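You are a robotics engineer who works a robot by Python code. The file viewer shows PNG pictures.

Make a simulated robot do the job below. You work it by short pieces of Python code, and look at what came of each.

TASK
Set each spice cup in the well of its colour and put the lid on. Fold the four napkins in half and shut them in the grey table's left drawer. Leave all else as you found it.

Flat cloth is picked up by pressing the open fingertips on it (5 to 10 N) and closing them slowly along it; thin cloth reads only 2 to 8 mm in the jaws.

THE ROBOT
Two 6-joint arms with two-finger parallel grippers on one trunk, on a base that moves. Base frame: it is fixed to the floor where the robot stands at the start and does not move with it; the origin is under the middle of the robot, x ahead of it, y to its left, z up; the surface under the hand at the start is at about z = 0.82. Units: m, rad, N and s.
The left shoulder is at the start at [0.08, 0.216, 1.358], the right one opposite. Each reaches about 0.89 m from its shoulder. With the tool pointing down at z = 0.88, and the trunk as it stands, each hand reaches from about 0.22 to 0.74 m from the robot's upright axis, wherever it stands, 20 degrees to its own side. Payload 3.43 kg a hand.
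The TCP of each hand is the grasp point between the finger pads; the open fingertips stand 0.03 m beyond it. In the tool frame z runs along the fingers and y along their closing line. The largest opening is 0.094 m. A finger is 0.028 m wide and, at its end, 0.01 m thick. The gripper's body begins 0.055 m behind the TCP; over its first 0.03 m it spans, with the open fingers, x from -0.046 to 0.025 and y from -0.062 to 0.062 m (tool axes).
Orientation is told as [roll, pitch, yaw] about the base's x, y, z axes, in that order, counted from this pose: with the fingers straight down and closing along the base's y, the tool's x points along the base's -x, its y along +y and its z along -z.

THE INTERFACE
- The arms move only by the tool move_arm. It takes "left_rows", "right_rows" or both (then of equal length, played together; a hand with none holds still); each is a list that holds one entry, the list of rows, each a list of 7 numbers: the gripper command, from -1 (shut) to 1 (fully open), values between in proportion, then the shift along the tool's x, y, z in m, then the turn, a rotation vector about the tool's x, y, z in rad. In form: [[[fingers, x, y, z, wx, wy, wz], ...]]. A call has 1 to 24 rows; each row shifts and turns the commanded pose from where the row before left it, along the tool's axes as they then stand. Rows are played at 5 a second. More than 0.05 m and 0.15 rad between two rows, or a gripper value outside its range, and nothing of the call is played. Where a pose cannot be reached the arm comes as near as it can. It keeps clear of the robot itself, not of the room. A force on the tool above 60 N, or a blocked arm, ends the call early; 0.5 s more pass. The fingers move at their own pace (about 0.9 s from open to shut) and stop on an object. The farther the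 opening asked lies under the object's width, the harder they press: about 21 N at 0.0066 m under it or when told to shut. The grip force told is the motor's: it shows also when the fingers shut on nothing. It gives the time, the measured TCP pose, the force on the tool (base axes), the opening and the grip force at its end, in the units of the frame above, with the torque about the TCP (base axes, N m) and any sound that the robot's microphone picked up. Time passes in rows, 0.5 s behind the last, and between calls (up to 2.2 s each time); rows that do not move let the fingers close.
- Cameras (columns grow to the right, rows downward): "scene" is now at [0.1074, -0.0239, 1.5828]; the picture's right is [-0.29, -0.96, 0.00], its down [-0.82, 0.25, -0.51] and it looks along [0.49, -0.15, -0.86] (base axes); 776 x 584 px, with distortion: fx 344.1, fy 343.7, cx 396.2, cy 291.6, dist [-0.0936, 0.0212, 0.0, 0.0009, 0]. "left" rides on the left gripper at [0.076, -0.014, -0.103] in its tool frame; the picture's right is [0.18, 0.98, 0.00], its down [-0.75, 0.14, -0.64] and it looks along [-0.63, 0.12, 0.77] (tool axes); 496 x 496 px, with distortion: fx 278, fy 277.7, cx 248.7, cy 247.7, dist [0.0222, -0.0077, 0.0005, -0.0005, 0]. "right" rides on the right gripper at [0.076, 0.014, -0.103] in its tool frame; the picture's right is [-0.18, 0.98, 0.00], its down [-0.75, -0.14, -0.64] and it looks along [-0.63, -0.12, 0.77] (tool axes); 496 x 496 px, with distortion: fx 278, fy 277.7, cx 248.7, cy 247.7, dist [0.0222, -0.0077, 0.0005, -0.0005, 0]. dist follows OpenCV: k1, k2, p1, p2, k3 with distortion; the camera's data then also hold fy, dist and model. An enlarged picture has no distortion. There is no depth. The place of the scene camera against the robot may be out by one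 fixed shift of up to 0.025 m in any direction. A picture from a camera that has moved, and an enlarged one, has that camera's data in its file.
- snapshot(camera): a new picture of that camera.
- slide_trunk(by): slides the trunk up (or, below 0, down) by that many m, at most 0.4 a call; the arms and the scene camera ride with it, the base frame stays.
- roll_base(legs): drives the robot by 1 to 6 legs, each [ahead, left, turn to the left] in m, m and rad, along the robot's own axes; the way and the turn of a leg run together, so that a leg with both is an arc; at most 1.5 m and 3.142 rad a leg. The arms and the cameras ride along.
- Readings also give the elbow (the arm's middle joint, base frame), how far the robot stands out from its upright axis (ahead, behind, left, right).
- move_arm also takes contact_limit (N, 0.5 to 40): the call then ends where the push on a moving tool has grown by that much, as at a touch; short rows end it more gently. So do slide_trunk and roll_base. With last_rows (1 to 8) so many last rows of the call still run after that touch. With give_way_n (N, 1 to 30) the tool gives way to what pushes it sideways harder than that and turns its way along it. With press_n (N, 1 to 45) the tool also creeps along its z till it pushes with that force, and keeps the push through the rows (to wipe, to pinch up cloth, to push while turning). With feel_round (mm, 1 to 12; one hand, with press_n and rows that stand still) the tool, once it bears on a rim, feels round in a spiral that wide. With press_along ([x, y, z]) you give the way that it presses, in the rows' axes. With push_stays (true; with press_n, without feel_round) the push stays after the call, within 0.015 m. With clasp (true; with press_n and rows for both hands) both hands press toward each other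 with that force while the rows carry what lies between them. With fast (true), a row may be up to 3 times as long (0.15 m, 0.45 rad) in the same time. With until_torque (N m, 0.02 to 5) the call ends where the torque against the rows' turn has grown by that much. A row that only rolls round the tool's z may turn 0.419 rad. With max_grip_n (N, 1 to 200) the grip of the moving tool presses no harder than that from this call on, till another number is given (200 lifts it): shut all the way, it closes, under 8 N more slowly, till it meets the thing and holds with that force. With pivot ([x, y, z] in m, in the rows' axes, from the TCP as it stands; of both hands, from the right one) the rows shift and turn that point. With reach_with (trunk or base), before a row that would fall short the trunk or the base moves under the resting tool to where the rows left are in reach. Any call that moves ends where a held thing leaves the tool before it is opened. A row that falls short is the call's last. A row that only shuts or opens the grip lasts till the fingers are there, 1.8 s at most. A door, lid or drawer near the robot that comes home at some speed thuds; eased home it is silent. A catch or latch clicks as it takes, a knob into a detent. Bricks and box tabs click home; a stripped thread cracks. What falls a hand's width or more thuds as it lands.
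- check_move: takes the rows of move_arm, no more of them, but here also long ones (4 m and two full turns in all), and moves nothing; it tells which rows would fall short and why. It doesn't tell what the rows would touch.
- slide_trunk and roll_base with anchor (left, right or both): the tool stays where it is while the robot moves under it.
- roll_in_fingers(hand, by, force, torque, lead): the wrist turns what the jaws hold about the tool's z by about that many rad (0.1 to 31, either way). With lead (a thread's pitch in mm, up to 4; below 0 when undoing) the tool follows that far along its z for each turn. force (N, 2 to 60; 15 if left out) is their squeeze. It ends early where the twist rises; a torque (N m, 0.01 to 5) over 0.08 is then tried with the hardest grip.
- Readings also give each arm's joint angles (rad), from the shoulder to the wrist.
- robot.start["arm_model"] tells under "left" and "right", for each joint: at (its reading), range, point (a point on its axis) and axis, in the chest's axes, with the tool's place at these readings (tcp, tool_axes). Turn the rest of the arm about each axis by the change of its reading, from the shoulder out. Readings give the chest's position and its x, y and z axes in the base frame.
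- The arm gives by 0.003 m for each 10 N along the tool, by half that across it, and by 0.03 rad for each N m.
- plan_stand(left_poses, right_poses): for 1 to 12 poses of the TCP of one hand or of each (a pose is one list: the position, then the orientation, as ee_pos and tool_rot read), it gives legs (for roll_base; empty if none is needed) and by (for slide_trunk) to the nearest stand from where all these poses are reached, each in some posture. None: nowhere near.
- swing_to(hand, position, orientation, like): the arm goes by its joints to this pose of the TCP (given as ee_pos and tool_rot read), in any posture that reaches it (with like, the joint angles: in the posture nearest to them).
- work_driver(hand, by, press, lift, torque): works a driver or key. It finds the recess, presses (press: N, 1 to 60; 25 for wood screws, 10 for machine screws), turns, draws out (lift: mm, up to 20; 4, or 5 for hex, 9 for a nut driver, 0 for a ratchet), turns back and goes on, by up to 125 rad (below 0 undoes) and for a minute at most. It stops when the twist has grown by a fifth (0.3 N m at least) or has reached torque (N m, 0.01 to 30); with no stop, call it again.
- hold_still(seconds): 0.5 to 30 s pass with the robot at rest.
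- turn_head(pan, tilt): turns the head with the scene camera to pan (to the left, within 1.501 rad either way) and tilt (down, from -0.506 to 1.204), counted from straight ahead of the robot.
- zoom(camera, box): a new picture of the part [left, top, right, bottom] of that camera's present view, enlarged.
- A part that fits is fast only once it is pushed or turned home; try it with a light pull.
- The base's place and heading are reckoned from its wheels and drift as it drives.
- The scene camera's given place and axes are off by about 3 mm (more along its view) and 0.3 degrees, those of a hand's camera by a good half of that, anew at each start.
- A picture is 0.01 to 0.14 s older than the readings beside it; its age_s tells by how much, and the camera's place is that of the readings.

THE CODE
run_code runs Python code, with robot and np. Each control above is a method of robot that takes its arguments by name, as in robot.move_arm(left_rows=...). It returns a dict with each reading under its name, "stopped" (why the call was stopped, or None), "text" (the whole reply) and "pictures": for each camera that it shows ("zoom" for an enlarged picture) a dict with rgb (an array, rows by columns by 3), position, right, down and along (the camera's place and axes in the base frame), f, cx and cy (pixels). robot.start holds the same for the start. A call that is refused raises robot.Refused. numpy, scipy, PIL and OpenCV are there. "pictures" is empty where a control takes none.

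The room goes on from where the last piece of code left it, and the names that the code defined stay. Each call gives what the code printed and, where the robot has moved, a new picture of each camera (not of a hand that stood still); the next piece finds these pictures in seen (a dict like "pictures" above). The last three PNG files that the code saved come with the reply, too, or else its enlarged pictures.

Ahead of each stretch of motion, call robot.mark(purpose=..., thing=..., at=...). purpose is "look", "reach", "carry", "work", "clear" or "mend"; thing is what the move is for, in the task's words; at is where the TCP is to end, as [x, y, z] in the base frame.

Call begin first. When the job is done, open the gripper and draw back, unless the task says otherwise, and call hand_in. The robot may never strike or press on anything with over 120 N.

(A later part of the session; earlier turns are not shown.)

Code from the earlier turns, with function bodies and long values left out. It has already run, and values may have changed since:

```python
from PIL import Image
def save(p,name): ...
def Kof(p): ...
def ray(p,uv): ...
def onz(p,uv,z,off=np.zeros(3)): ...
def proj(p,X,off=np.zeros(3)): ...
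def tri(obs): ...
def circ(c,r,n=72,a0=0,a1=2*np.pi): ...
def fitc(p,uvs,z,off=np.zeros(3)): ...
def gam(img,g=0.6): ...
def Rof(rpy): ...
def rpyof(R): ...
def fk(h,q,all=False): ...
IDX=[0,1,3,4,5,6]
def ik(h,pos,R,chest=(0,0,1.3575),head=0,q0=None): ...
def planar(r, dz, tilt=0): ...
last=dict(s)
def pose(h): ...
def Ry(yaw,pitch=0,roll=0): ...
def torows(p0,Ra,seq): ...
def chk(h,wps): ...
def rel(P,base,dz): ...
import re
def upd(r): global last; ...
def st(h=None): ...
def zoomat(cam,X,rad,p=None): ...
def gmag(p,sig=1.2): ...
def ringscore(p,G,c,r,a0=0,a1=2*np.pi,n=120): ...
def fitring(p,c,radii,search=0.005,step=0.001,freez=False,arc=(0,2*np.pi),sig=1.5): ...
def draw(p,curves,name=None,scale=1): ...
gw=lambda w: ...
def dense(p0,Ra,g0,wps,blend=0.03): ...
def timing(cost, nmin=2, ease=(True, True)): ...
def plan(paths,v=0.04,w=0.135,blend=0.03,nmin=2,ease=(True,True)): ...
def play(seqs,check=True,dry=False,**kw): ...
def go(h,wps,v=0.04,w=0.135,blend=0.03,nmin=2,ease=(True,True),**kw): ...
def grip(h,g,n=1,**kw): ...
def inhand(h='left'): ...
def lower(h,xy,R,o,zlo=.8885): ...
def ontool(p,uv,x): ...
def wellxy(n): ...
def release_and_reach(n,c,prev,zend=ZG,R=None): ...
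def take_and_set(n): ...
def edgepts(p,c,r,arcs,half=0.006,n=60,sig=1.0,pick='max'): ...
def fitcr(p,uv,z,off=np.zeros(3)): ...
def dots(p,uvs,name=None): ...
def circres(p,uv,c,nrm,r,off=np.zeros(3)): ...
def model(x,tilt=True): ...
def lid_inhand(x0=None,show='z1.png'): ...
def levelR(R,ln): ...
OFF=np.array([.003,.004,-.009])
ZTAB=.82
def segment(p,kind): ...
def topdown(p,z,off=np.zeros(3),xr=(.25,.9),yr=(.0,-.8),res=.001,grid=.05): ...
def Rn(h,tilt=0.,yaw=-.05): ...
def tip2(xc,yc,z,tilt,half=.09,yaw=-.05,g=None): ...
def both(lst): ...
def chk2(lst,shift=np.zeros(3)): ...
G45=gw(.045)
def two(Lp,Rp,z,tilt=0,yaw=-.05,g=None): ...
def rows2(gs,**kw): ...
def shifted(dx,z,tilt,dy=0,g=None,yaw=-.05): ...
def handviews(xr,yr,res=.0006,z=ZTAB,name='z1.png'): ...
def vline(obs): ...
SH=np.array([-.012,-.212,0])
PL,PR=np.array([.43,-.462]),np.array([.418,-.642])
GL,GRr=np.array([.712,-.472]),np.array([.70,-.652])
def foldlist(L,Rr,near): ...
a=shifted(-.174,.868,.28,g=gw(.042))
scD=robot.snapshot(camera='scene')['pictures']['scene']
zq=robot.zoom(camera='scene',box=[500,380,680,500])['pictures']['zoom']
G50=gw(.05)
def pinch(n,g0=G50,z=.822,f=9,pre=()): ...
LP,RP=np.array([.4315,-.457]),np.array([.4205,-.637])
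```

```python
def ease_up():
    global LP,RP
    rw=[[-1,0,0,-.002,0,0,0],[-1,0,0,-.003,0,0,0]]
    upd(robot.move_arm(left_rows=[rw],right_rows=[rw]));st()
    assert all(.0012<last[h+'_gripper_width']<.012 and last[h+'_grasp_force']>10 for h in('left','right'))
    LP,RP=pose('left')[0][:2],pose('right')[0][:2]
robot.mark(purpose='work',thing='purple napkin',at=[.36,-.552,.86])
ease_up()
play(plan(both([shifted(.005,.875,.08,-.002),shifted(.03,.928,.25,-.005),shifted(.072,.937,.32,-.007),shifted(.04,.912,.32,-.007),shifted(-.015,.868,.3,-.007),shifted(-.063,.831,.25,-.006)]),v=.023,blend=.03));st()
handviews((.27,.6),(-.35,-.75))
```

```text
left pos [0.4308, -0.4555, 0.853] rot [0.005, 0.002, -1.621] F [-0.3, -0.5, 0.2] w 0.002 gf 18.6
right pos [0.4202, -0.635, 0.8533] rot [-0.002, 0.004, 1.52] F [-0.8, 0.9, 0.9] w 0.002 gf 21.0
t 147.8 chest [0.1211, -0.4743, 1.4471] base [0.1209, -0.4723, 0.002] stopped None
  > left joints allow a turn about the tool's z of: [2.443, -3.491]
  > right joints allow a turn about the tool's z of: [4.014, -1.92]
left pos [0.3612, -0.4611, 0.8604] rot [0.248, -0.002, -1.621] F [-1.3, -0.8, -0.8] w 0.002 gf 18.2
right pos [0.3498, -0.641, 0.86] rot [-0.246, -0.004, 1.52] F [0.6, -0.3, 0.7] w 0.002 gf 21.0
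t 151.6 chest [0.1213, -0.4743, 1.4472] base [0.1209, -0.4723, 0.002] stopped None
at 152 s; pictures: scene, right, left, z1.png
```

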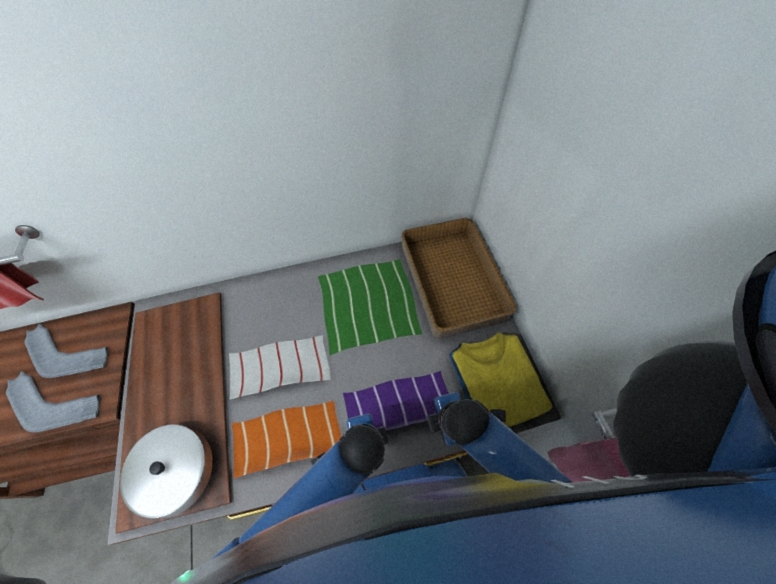

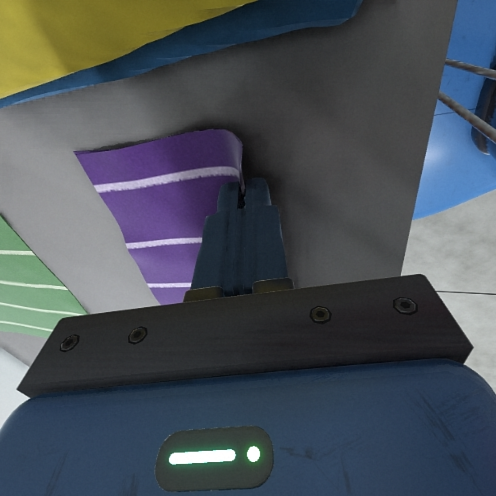

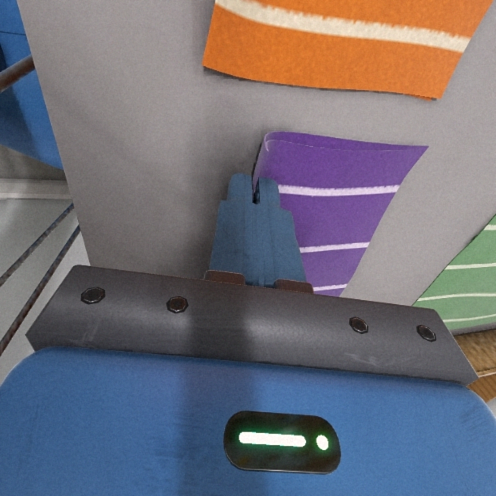

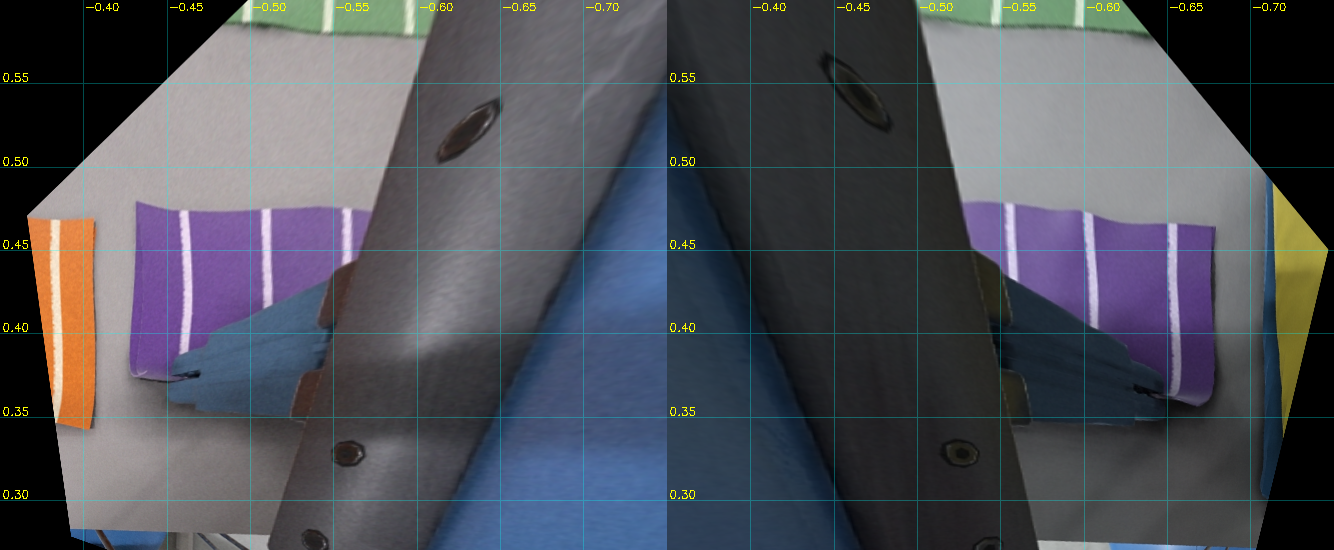

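```python
GL,GRr=np.array([.7115,-.468]),np.array([.701,-.648])
print(chk2([two(GL,GRr,.86),two(GL,GRr,.817)]+foldlist(GL,GRr,False))[:400])
robot.mark(purpose='clear',thing='purple napkin',at=[.36,-.552,.9])
rows2([gw(.04)])
a=shifted(-.067,.868,.25,-.006,g=gw(.042))
LP,RP=GL,GRr
robot.mark(purpose='reach',thing='green napkin',at=[.706,-.558,.851])
play(plan(both([a,two(LP-[.06,0],RP-[.06,0],.87,.05,g=G50),two(LP,RP,.845,g=G50)]),v=.04,blend=.025));st()
handviews((.55,.88),(-.37,-.77))
prr=robot.snapshot(camera='right')['pictures']['right']
```

```text
every row is in reach
  > left joints allow a turn about the tool's z of: [1.745, -4.189]
  > right joints allow a turn about the tool's z of: [4.363, -1.571]
left pos [0.712, -0.4673, 0.8746] rot [0.0, 0.0, -1.62] F [-2.4, -0.5, 0.5] w 0.05 gf 0.0
right pos [0.7017, -0.6482, 0.8757] rot [0.003, 0.002, 1.524] F [-0.6, 2.7, 0.0] w 0.05 gf 0.1
t 155.7 chest [0.1216, -0.4743, 1.4472] base [0.1208, -0.4723, 0.002] stopped None
at 156 s; pictures: scene, right, left, z1.png
```

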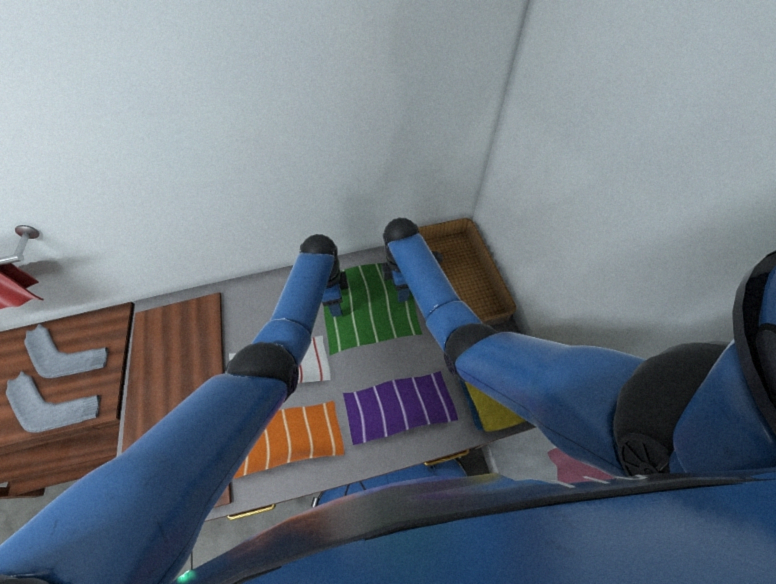

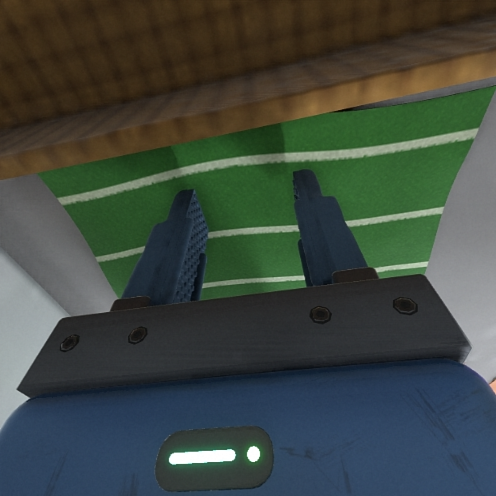

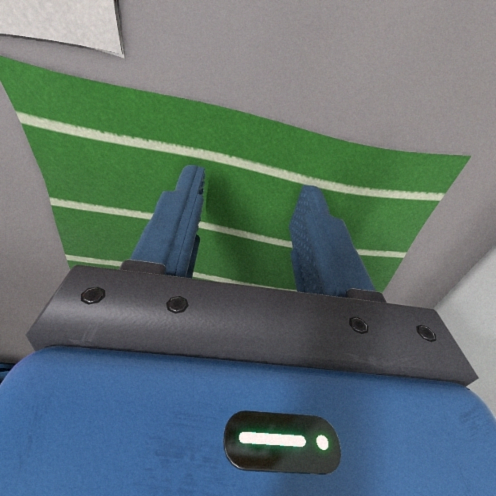

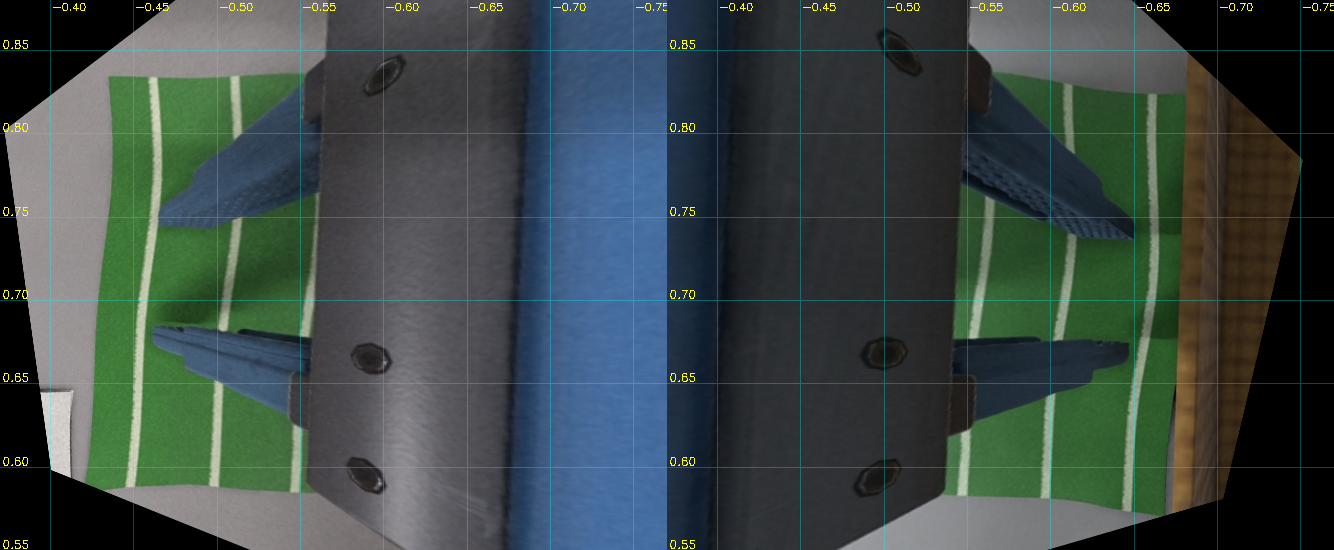

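```python
LP,RP=np.array([.711,-.468]),np.array([.7005,-.648])
pinch('green')
```

```text
> left joints allow a turn about the tool's z of: [1.745, -4.189]
  > right joints allow a turn about the tool's z of: [4.363, -1.571]
  > stopped in row 8 (left hand): the held thing left the tool; the commanded pose is now the measured one
left pos [0.7115, -0.469, 0.8518] rot [0.003, 0.0, -1.62] F [-0.4, -0.4, 2.8] w 0.0214 gf 0.1
right pos [0.6998, -0.647, 0.851] rot [0.0, 0.002, 1.518] F [-3.1, 2.4, 6.4] w 0.0184 gf 0.7
t 160.2 chest [0.1205, -0.4741, 1.447] base [0.1208, -0.4723, 0.002] stopped stopped in row 8 (left hand): the held thing left the tool; the commanded pose is now the measured one
at 160 s; pictures: scene, right, left, z3.png
```

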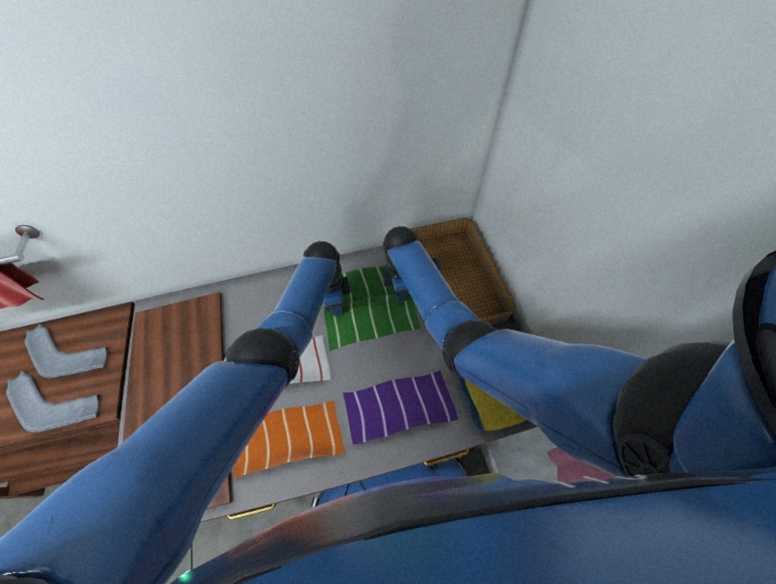

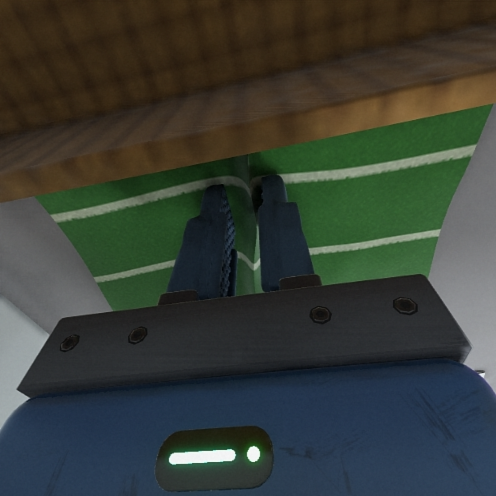

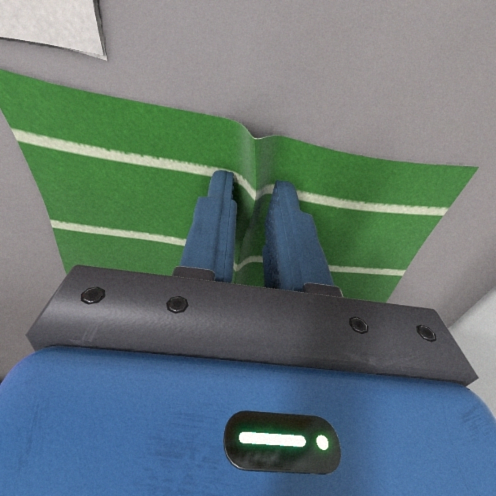

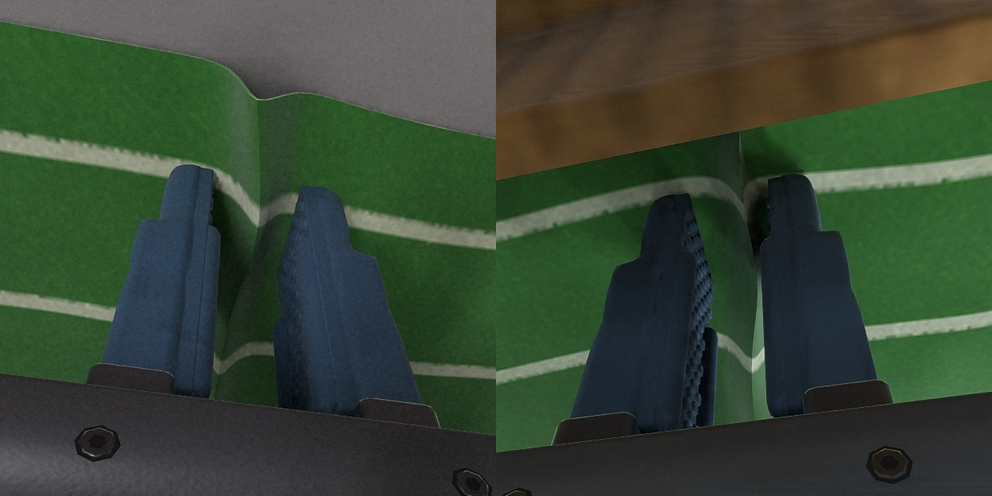

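```python
robot.mark(purpose='work',thing='green napkin',at=[.706,-.558,.851])
g0=gw(.02)
rows2([g0,g0,gw(.013),gw(.006),-1],press_n=8);st()
ims=[robot.zoom(camera=h,box=[130,90,370,330])['pictures']['zoom']['rgb'] for h in('left','right')]
Image.fromarray(np.hstack(ims)).save('z3.png')
```

```text
left pos [0.7116, -0.4693, 0.8517] rot [0.005, 0.002, -1.618] F [-2.9, 0.7, 8.6] w 0.002 gf 21.3
right pos [0.6998, -0.6469, 0.851] rot [-0.003, 0.003, 1.518] F [-2.0, 0.2, 7.4] w 0.002 gf 21.3
t 162.5 chest [0.119, -0.474, 1.4472] base [0.1208, -0.4723, 0.002] stopped None
at 163 s; pictures: scene, right, left, z3.png
```

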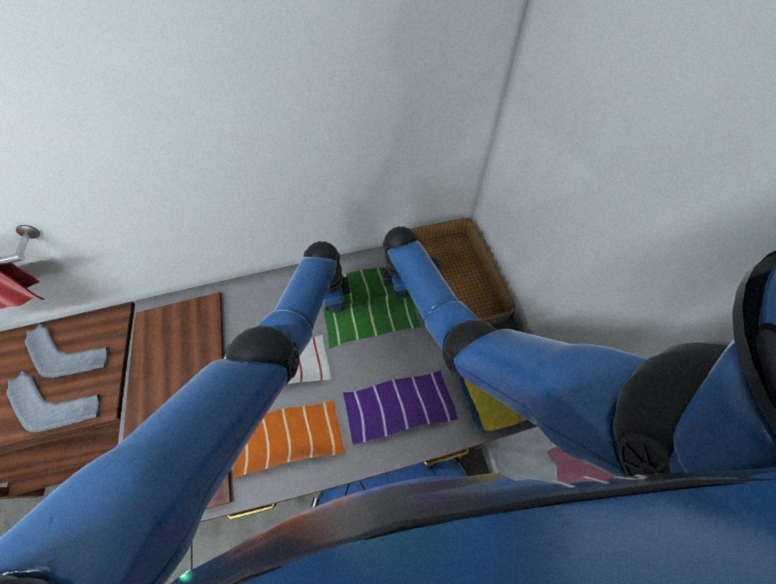

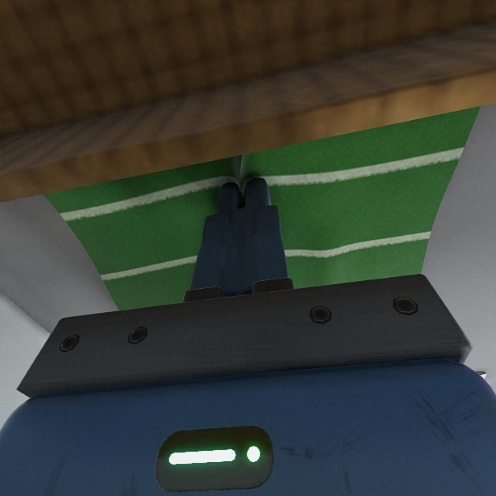

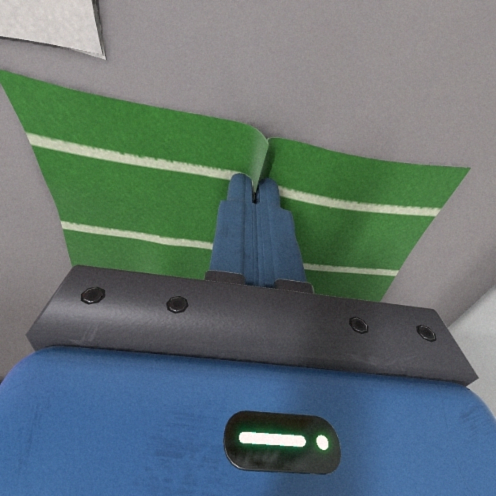

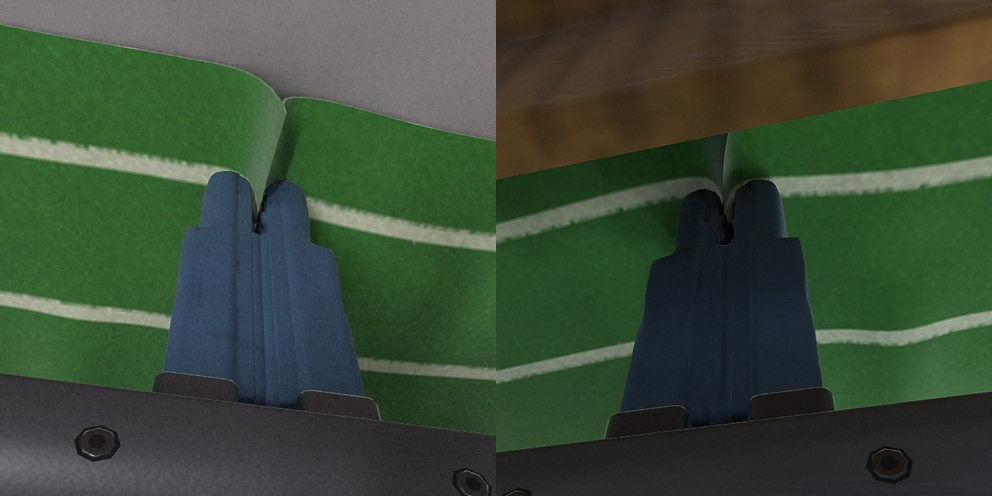

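```python
robot.mark(purpose='work',thing='green napkin',at=[.525,-.553,.86])
LP,RP=pose('left')[0][:2],pose('right')[0][:2]
play(plan(both([shifted(0,.883,.1,.002),shifted(-.015,.943,.28,.005),shifted(-.068,.924,.34,.006),shifted(-.13,.868,.32,.006),shifted(-.178,.833,.28,.006)]),v=.025,blend=.03));st()
handviews((.42,.75),(-.35,-.75))
```

```text
> left joints allow a turn about the tool's z of: [1.92, -3.84]
  > right joints allow a turn about the tool's z of: [4.189, -1.571]
left pos [0.5257, -0.4626, 0.8584] rot [0.278, 0.0, -1.623] F [0.0, -1.3, -0.9] w 0.002 gf 20.6
right pos [0.5148, -0.6411, 0.8604] rot [-0.276, -0.002, 1.518] F [-0.1, 0.8, 1.7] w 0.002 gf 21.2
t 166.0 chest [0.1214, -0.4744, 1.4472] base [0.1209, -0.4723, 0.002] stopped None
at 166 s; pictures: scene, right, left, z1.png
```

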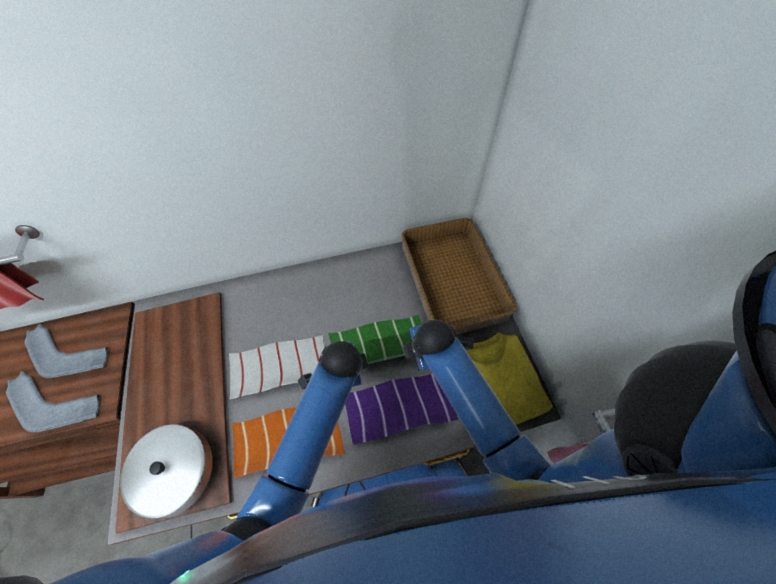

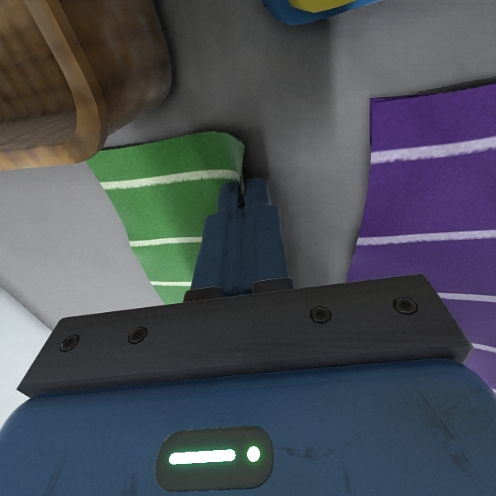

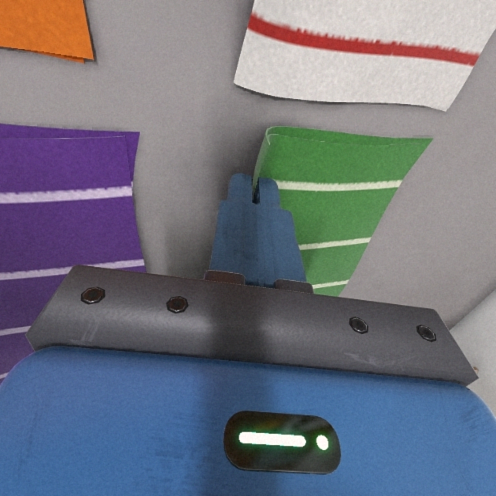

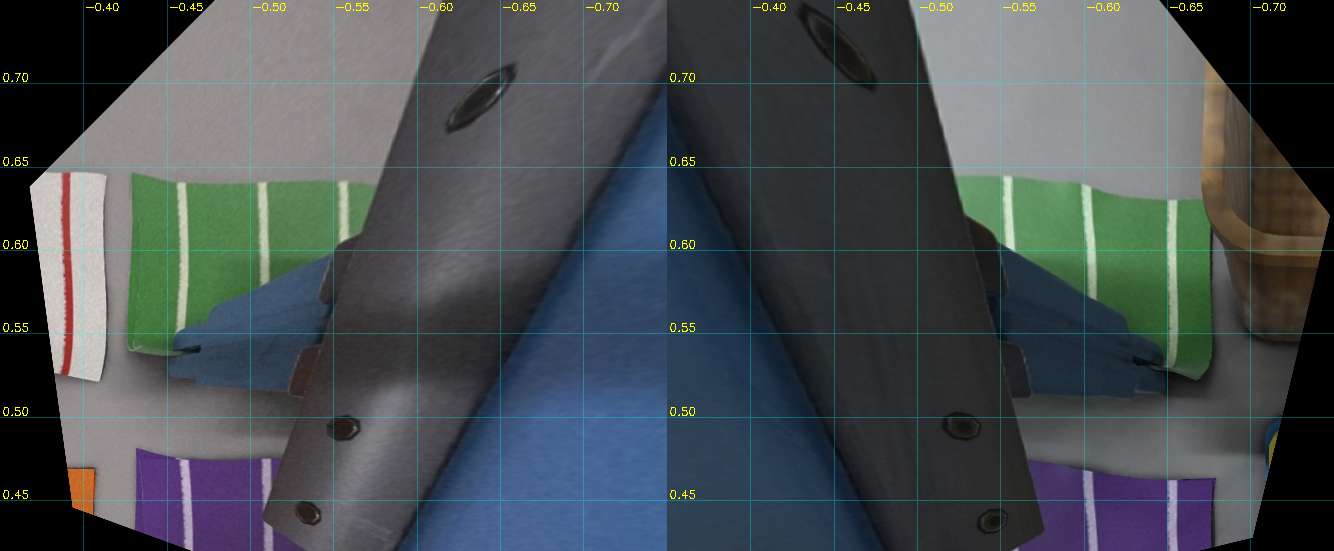

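```python
CRE={'orange':((.365,-.19),(.353,-.37)),'white':((.545,-.2),(.533,-.38)),'purple':((.36,-.462),(.348,-.642)),'green':((.527,-.463),(.515,-.642))}
def transfer(n,yd,xe=.15):
    L,Rr=map(np.array,CRE[n]);c=(L+Rr)/2
    return [two(L,Rr,.85),two(L,Rr,.818),two(L+[.02,0],Rr+[.02,0],.89,.2),two(L+[.03,0],Rr+[.03,0],.945,.4),tip2(.33,(yd+c[1])/2,.945,.45),tip2(.255,yd,.93,.3),tip2(.255,yd,.84,.2),tip2(.2,yd,.785,.15),tip2(xe,yd,.735,.1),tip2(xe,yd,.85,.1)]
ch=np.array(last['chest position'])
for bx,by,bz in[(-.07,-.37,1.365),(-.07,-.39,1.38),(-.08,-.41,1.39),(-.08,-.44,1.40),(-.09,-.30,1.41),(-.06,-.39,1.39)]:
    SH=np.array([bx,by,bz])-ch;print((bx,by,bz))
    for n in CRE:
        t=chk2(transfer(n,-.215),shift=SH)
        print('   ',n,re.sub(r'; (with reach_with|it does|no clear|the last pose|another).*?(\)|$)',')',t)[:230].replace('\n',' | '))
```

```text
(-0.07, -0.37, 1.365)
    orange left hand would fall short: row 10 (row 10: the arm would meet the robot's body; short by 0.097 m and 0.0 rad) | right hand would fall short: row 6, 8, 9, 10 (row 6: the arm would meet the robot's body; short by 0.02 m and 0.035 rad
    white left hand would fall short: row 10 (row 10: the arm would meet the robot's body; short by 0.098 m and 0.0 rad) | right hand would fall short: row 6, 8, 9, 10 (row 6: the arm would meet the robot's body; short by 0.019 m and 0.035 ra
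    purple left hand would fall short: row 10 (row 10: the arm would meet the robot's body; short by 0.097 m and 0.0 rad) | right hand would fall short: row 6, 8, 9, 10 (row 6: the arm would meet the robot's body; short by 0.009 m and 0.0 rad)
    green left hand would fall short: row 10 (row 10: the arm would meet the robot's body; short by 0.098 m and 0.0 rad) | right hand would fall short: row 6, 8, 9, 10 (row 6: the arm would meet the robot's body; short by 0.009 m and 0.0 rad)
(-0.07, -0.39, 1.38)
    orange left hand would fall short: row 8, 9, 10 (row 8: the arm would meet the robot's body; short by 0.006 m and 0.0 rad) | right hand would fall short: row 6, 7, 8, 9, 10 (row 6: the arm would meet the robot's body; short by 0.036 m and 
    white left hand would fall short: row 8, 9, 10 (row 8: the arm would meet the robot's body; short by 0.007 m and 0.0 rad) | right hand would fall short: row 6, 7, 8, 9, 10 (row 6: the arm would meet the robot's body; short by 0.036 m and 
    purple left hand would fall short: row 8, 9, 10 (row 8: the arm would meet the robot's body; short by 0.007 m and 0.0 rad) | right hand would fall short: row 6, 7, 8, 9, 10 (row 6: the arm would meet the robot's body; short by 0.023 m and 
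    green left hand would fall short: row 8, 9, 10 (row 8: the arm would meet the robot's body; short by 0.007 m and 0.0 rad) | right hand would fall short: row 6, 7, 8, 9, 10 (row 6: the arm would meet the robot's body; short by 0.023 m and 
(-0.08, -0.41, 1.39)
    orange left hand would fall short: row 8, 9, 10 (row 8: the arm would meet the robot's body; short by 0.031 m and 0.017 rad) | right hand would fall short: row 6, 7, 8, 9, 10 (row 6: the arm would meet the robot's body; short by 0.04 m and
    white left hand would fall short: row 8, 9, 10 (row 8: the arm would meet the robot's body; short by 0.031 m and 0.017 rad) | right hand would fall short: row 6, 7, 8, 9, 10 (row 6: the arm would meet the robot's body; short by 0.039 m an
    purple left hand would fall short: row 8, 9, 10 (row 8: the arm would meet the robot's body; short by 0.031 m and 0.017 rad) | right hand would fall short: row 6, 7, 8, 9, 10 (row 6: the arm would meet the robot's body; short by 0.039 m an
    green left hand would fall short: row 8, 9, 10 (row 8: the arm would meet the robot's body; short by 0.031 m and 0.017 rad) | right hand would fall short: row 6, 7, 8, 9, 10 (row 6: the arm would meet the robot's body; short by 0.039 m an
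(-0.08, -0.44, 1.4)
    orange left hand would fall short: row 8, 9, 10 (row 8: the arm would meet the robot's body; short by 0.063 m and 0.035 rad) | right hand would fall short: row 6, 7, 8, 9, 10 (row 6: the arm would meet the robot's body; short by 0.064 m an
    white left hand would fall short: row 8, 9, 10 (row 8: the arm would meet the robot's body; short by 0.063 m and 0.035 rad) | right hand would fall short: row 2, 6, 7, 8, 9, 10 (row 2: the arm is stretched; short by 0.015 m and 0.0 rad)
    purple left hand would fall short: row 7, 8, 9, 10 (row 7: the arm would meet the robot's body; short by 0.087 m and 0.105 rad) | right hand would fall short: row 6, 7, 8, 9, 10 (row 6: the arm would meet the robot's body; short by 0.061 m
    green left hand would fall short: row 7, 8, 9, 10 (row 7: the arm would meet the robot's body; short by 0.09 m and 0.105 rad) | right hand would fall short: row 6, 7, 8, 9, 10 (row 6: the arm would meet the robot's body; short by 0.062 m 
(-0.09, -0.3, 1.41)
    orange every row is in reach
    white every row is in reach
    purple every row is in reach
    green left hand would fall short: row 1, 2, 3 (row 1: the arm is stretched; short by 0.053 m and 0.052 rad)
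(-0.06, -0.39, 1.39)
    orange left hand would fall short: row 8, 9, 10 (row 8: the arm would meet the robot's body; short by 0.024 m and 0.017 rad) | right hand would fall short: row 6, 7, 8, 9, 10 (row 6: the arm would meet the robot's body; short by 0.048 m an
    white left hand would fall short: row 8, 9, 10 (row 8: the arm would meet the robot's body; short by 0.025 m and 0.017 rad) | right hand would fall short: row 6, 7, 8, 9, 10 (row 6: the arm would meet the robot's body; short by 0.044 m an
    purple left hand would fall short: row 8, 9, 10 (row 8: the arm would meet the robot's body; short by 0.025 m and 0.017 rad) | right hand would fall short: row 6, 7, 8, 9, 10 (row 6: the arm would meet the robot's body; short by 0.021 m an
    green left hand would fall short: row 8, 9, 10 (row 8: the arm would meet the robot's body; short by 0.025 m and 0.017 rad) | right hand would fall short: row 6, 7, 8, 9, 10 (row 6: the arm would meet the robot's body; short by 0.021 m an
at 166 s; pictures: scene
```

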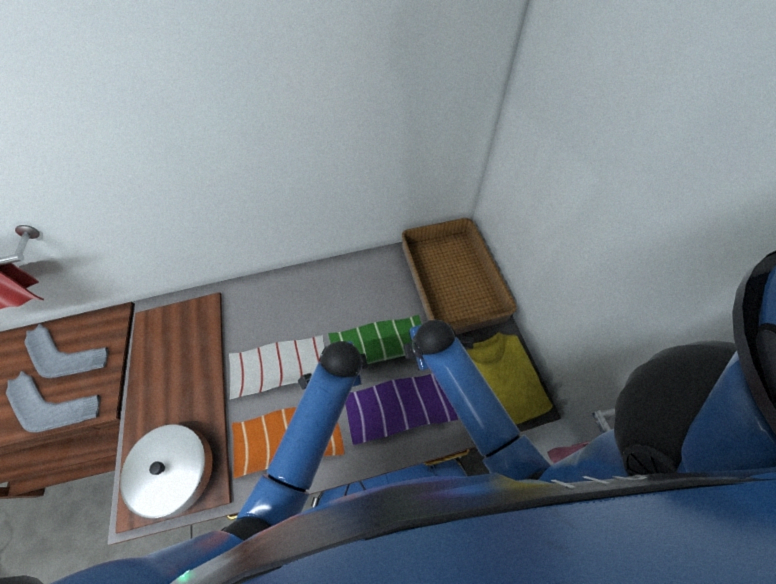

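```python
YT=-.04
def hp(x,y,z,tilt,deep=.016,g=None):
    R=Rn('left',tilt,YT);return (np.array([x,y,z])-R@[0,0,deep],R,g)
def chk1(h,lst,shift=np.zeros(3),other=None):
    rows={h+'_rows':[torows(*pose(h),[(w[0]-shift,w[1],0) for w in lst])]}
    if other is not None:
        o='right' if h=='left' else 'left';rows[o+'_rows']=[torows(*pose(o),[(other[0]-shift,other[1],0)]*len(lst))]
    return re.sub(r'; (with reach_with|it does|no clear|the last pose|another).*?(\)|$)',')',robot.check_move(**rows)['text'])
for bx,by,bz in[(-.09,-.30,1.41),(-.10,-.29,1.41),(-.11,-.29,1.40),(-.10,-.27,1.41)]:
  SH=np.array([bx,by,bz])-ch
  for t0 in(1.0,1.2):
    lst=[hp(.3,-.2,.89,.3),hp(.23,-.15,.85,.6),hp(.235,-.15,.785,t0),hp(.279,-.15,.755,t0),hp(.24,-.149,.755,t0),hp(.18,-.146,.755,.7),hp(.11,-.143,.755,.35),hp(.03,-.14,.755,0),hp(.03,-.14,.84,0),hp(.3,-.19,.87,0)]
    print((bx,by,bz),t0,chk1('left',lst,SH,other=two((.36,-.3),(.35,-.5),.87)['right'])[:250])
    if by==-.29 and bx==-.10:
        q=np.array(last['left_joint angles'])
        for w in lst:
            q,e=ik('left',w[0],w[1],chest=(bx,by,bz),q0=q);print('     ',q[IDX].round(2),round(e,4))
  for n in('orange','white','purple'):
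    print('   ',n,chk2(transfer(n,-.215),shift=SH)[:100])
```

```text
(-0.09, -0.3, 1.41) 1.0 every row is in reach
(-0.09, -0.3, 1.41) 1.2 every row is in reach
    orange every row is in reach
    white every row is in reach
    purple every row is in reach
(-0.1, -0.29, 1.41) 1.0 every row is in reach
      [-0.45 -0.19  2.05 -0.12 -1.58 -1.18] 0.0
      [-0.51 -0.59  2.1  -0.31 -0.99 -0.99] 0.0
      [-0.78 -0.57  1.66 -1.25 -0.64  0.07] 0.0
      [-0.54 -0.45  1.48 -1.35 -0.43  0.04] 0.0
      [-0.73 -0.52  1.52 -1.38 -0.58  0.19] 0.0
      [-0.85 -0.63  1.75 -0.75 -0.75 -0.29] 0.0
      [-0.88 -0.68  1.91 -0.31 -1.   -0.59] 0.0
      [-0.92 -0.71  1.96  0.   -1.25 -0.69] 0.0
      [-0.92 -0.79  2.26  0.   -1.48 -0.69] 0.0
      [-0.35 -0.04  1.86  0.   -1.83 -1.26] 0.0
(-0.1, -0.29, 1.41) 1.2 every row is in reach
      [-0.45 -0.19  2.05 -0.12 -1.58 -1.18] 0.0
      [-0.51 -0.59  2.1  -0.31 -0.99 -0.99] 0.0
      [-0.94 -0.54  1.49 -1.63 -0.82  0.51] 0.0
      [-0.63 -0.41  1.3  -1.95 -0.59  0.68] 0.0
      [-0.88 -0.47  1.33 -1.75 -0.79  0.64] 0.0
      [-0.85 -0.63  1.75 -0.75 -0.75 -0.29] 0.0
      [-0.88 -0.68  1.91 -0.31 -1.   -0.59] 0.0
      [-0.92 -0.71  1.96  0.   -1.25 -0.69] 0.0
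      [-0.92 -0.79  2.26  0.   -1.48 -0.69] 0.0
      [-0.35 -0.04  1.86  0.   -1.83 -1.26] 0.0
    orange every row is in reach
    white every row is in reach
    purple every row is in reach
(-0.11, -0.29, 1.4) 1.0 every row is in reach
(-0.11, -0.29, 1.4) 1.2 every row is in reach
    orange every row is in reach
    white every row is in reach
    purple every row is in reach
(-0.1, -0.27, 1.41) 1.0 left hand would fall short: row 8, 9 (row 8: the arm would meet the robot's body; short by 0.026 m and 0.122 rad)
(-0.1, -0.27, 1.41) 1.2 left hand would fall short: row 8, 9 (row 8: the arm would meet the robot's body; short by 0.026 m and 0.122 rad)
    orange every row is in reach
    white every row is in reach
    purple every row is in reach
at 166 s; pictures: scene
```

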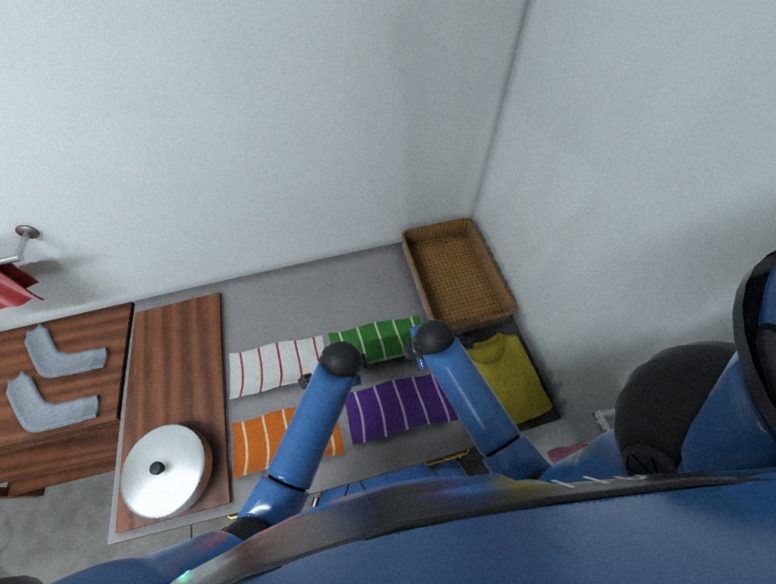

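```python
robot.mark(purpose='clear',thing='green napkin',at=[.52,-.553,.94])
rows2([gw(.04)])
a=shifted(-.184,.87,.28,.006,g=gw(.042));b=shifted(-.184,.908,.3,.006,g=gw(.042))
b['left']=(b['left'][0]+[-.01,.06,0],b['left'][1],gw(.032))
play(plan(both([a,b]),v=.035,blend=.02))
robot.mark(purpose='reach',thing='left drawer',at=[.27,-.15,.76])
upd(robot.roll_base(legs=[[-.221,.178,0]]));st()
upd(robot.slide_trunk(by=-.04));st()
scE=robot.snapshot(camera='scene')['pictures']['scene']
zn=robot.zoom(camera='scene',box=[270,170,540,400])['pictures']['zoom'];save(zn,'z1.png')
Image.fromarray(topdown(zn,ZTAB,OFF,xr=(.2,.72),yr=(-.05,-.75),res=.0007)).save('z2.png')
```

```text
> left joints allow a turn about the tool's z of: [1.745, -4.014]
  > right joints allow a turn about the tool's z of: [4.189, -1.571]
left pos [0.2994, -0.2311, 0.9368] rot [0.297, -0.005, -1.628] F [-1.6, -2.0, 0.0] w 0.0309 gf 0.1
right pos [0.2953, -0.4689, 0.9372] rot [-0.304, 0.003, 1.518] F [1.9, -0.2, 0.9] w 0.0428 gf 0.0
t 171.3 chest [-0.0888, -0.2993, 1.4472] base [-0.0857, -0.3006, -0.012] stopped None
left pos [0.3006, -0.232, 0.897] rot [0.297, -0.005, -1.628] F [-0.8, -1.5, -1.3] w 0.0309 gf 0.1
right pos [0.296, -0.4696, 0.897] rot [-0.304, 0.003, 1.52] F [1.1, -0.7, 2.6] w 0.0428 gf 0.2
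t 172.4 chest [-0.0877, -0.3004, 1.4072] base [-0.0855, -0.3008, -0.012] stopped None
at 172 s; pictures: scene, right, left, z1.png, z2.png
```

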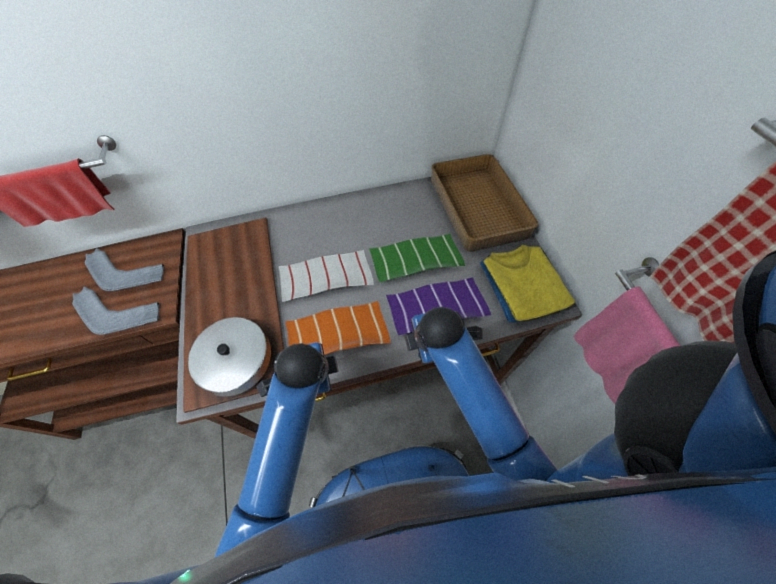

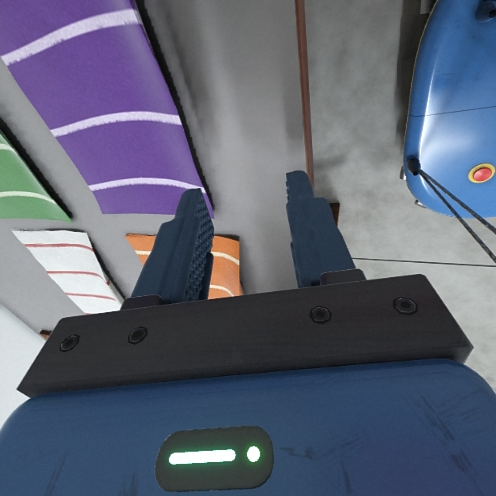

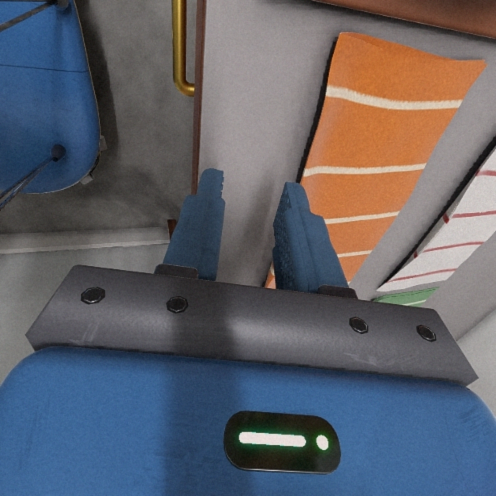

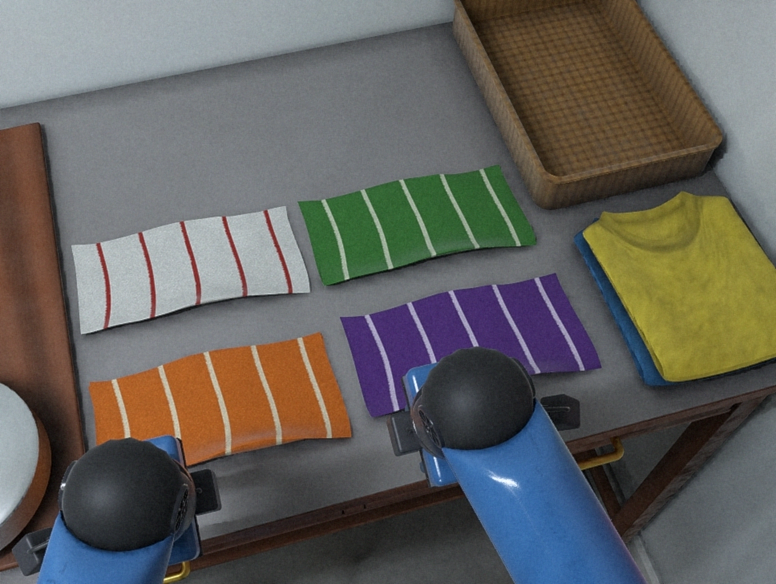

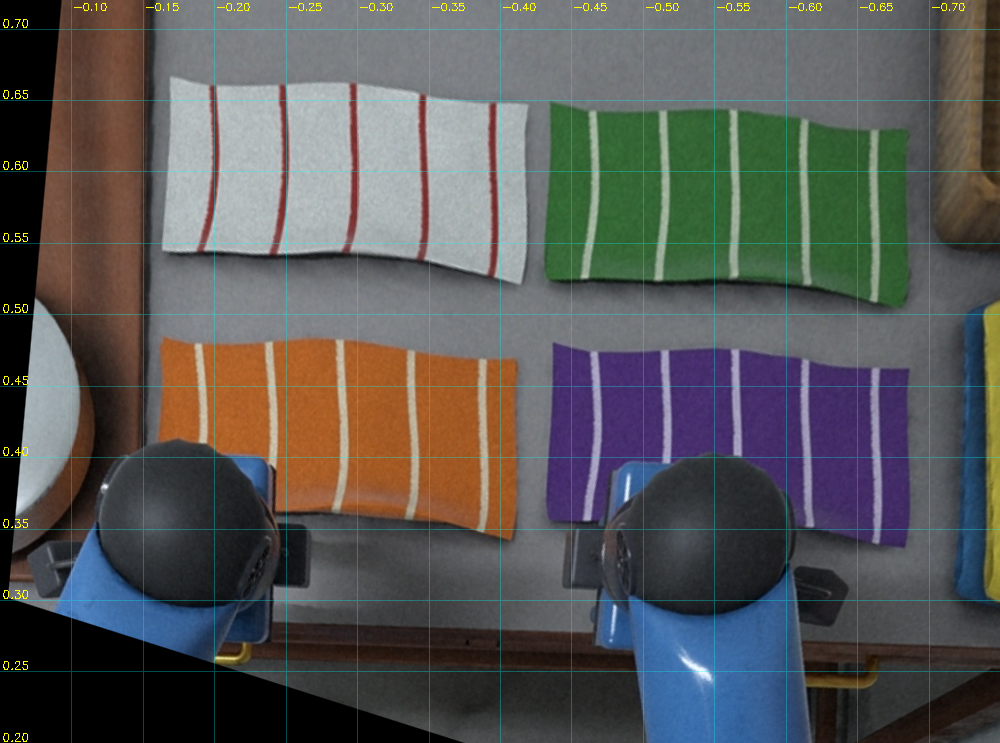

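```python
pH0=robot.snapshot(camera='left')['pictures']['left']
print(tri([(pH0,(180,86)),(zn,(186,574),OFF)]), onz(pH0,[(179,10),(180,80),(207,10),(200,160)],.755),onz(pH0,[(207,10),(200,160)],.82))
G26=gw(.026)
robot.mark(purpose='reach',thing='left drawer',at=[.265,-.15,.762])
go('left',[hp(.245,-.185,.86,.55,g=G26),hp(.222,-.152,.785,1.1,g=G26)],v=.035,blend=.04)
st('left')
pH1=robot.snapshot(camera='left')['pictures']['left']
zh=robot.zoom(camera='left',box=[130,40,430,340])['pictures']['zoom'];Image.fromarray(gam(zh['rgb'])).save('z1.png')
zs=robot.zoom(camera='scene',box=[230,340,400,440])['pictures']['zoom'];Image.fromarray(gam(zs['rgb'])).save('z2.png')
```

```text
(array([ 0.2878, -0.2101,  0.7247]), [np.float64(0.0017713436819150733), np.float64(0.0017713436819151794)]) [[ 0.287  -0.1621  0.755 ]
 [ 0.2863 -0.2005  0.755 ]
 [ 0.3047 -0.1599  0.755 ]
 [ 0.3015 -0.2608  0.755 ]] [[ 0.2925 -0.1579  0.82  ]
 [ 0.2902 -0.2309  0.82  ]]
  > left joints allow a turn about the tool's z of: [3.316, -2.618]
left pos [0.2071, -0.1508, 0.7914] rot [1.096, -0.002, -1.616] F [-3.0, -3.0, -2.0] w 0.0258 gf 0.0
t 174.6 chest [-0.0873, -0.3004, 1.4071] base [-0.0855, -0.3007, -0.012] stopped None
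at 175 s; pictures: scene, left, z1.png, z2.png
```

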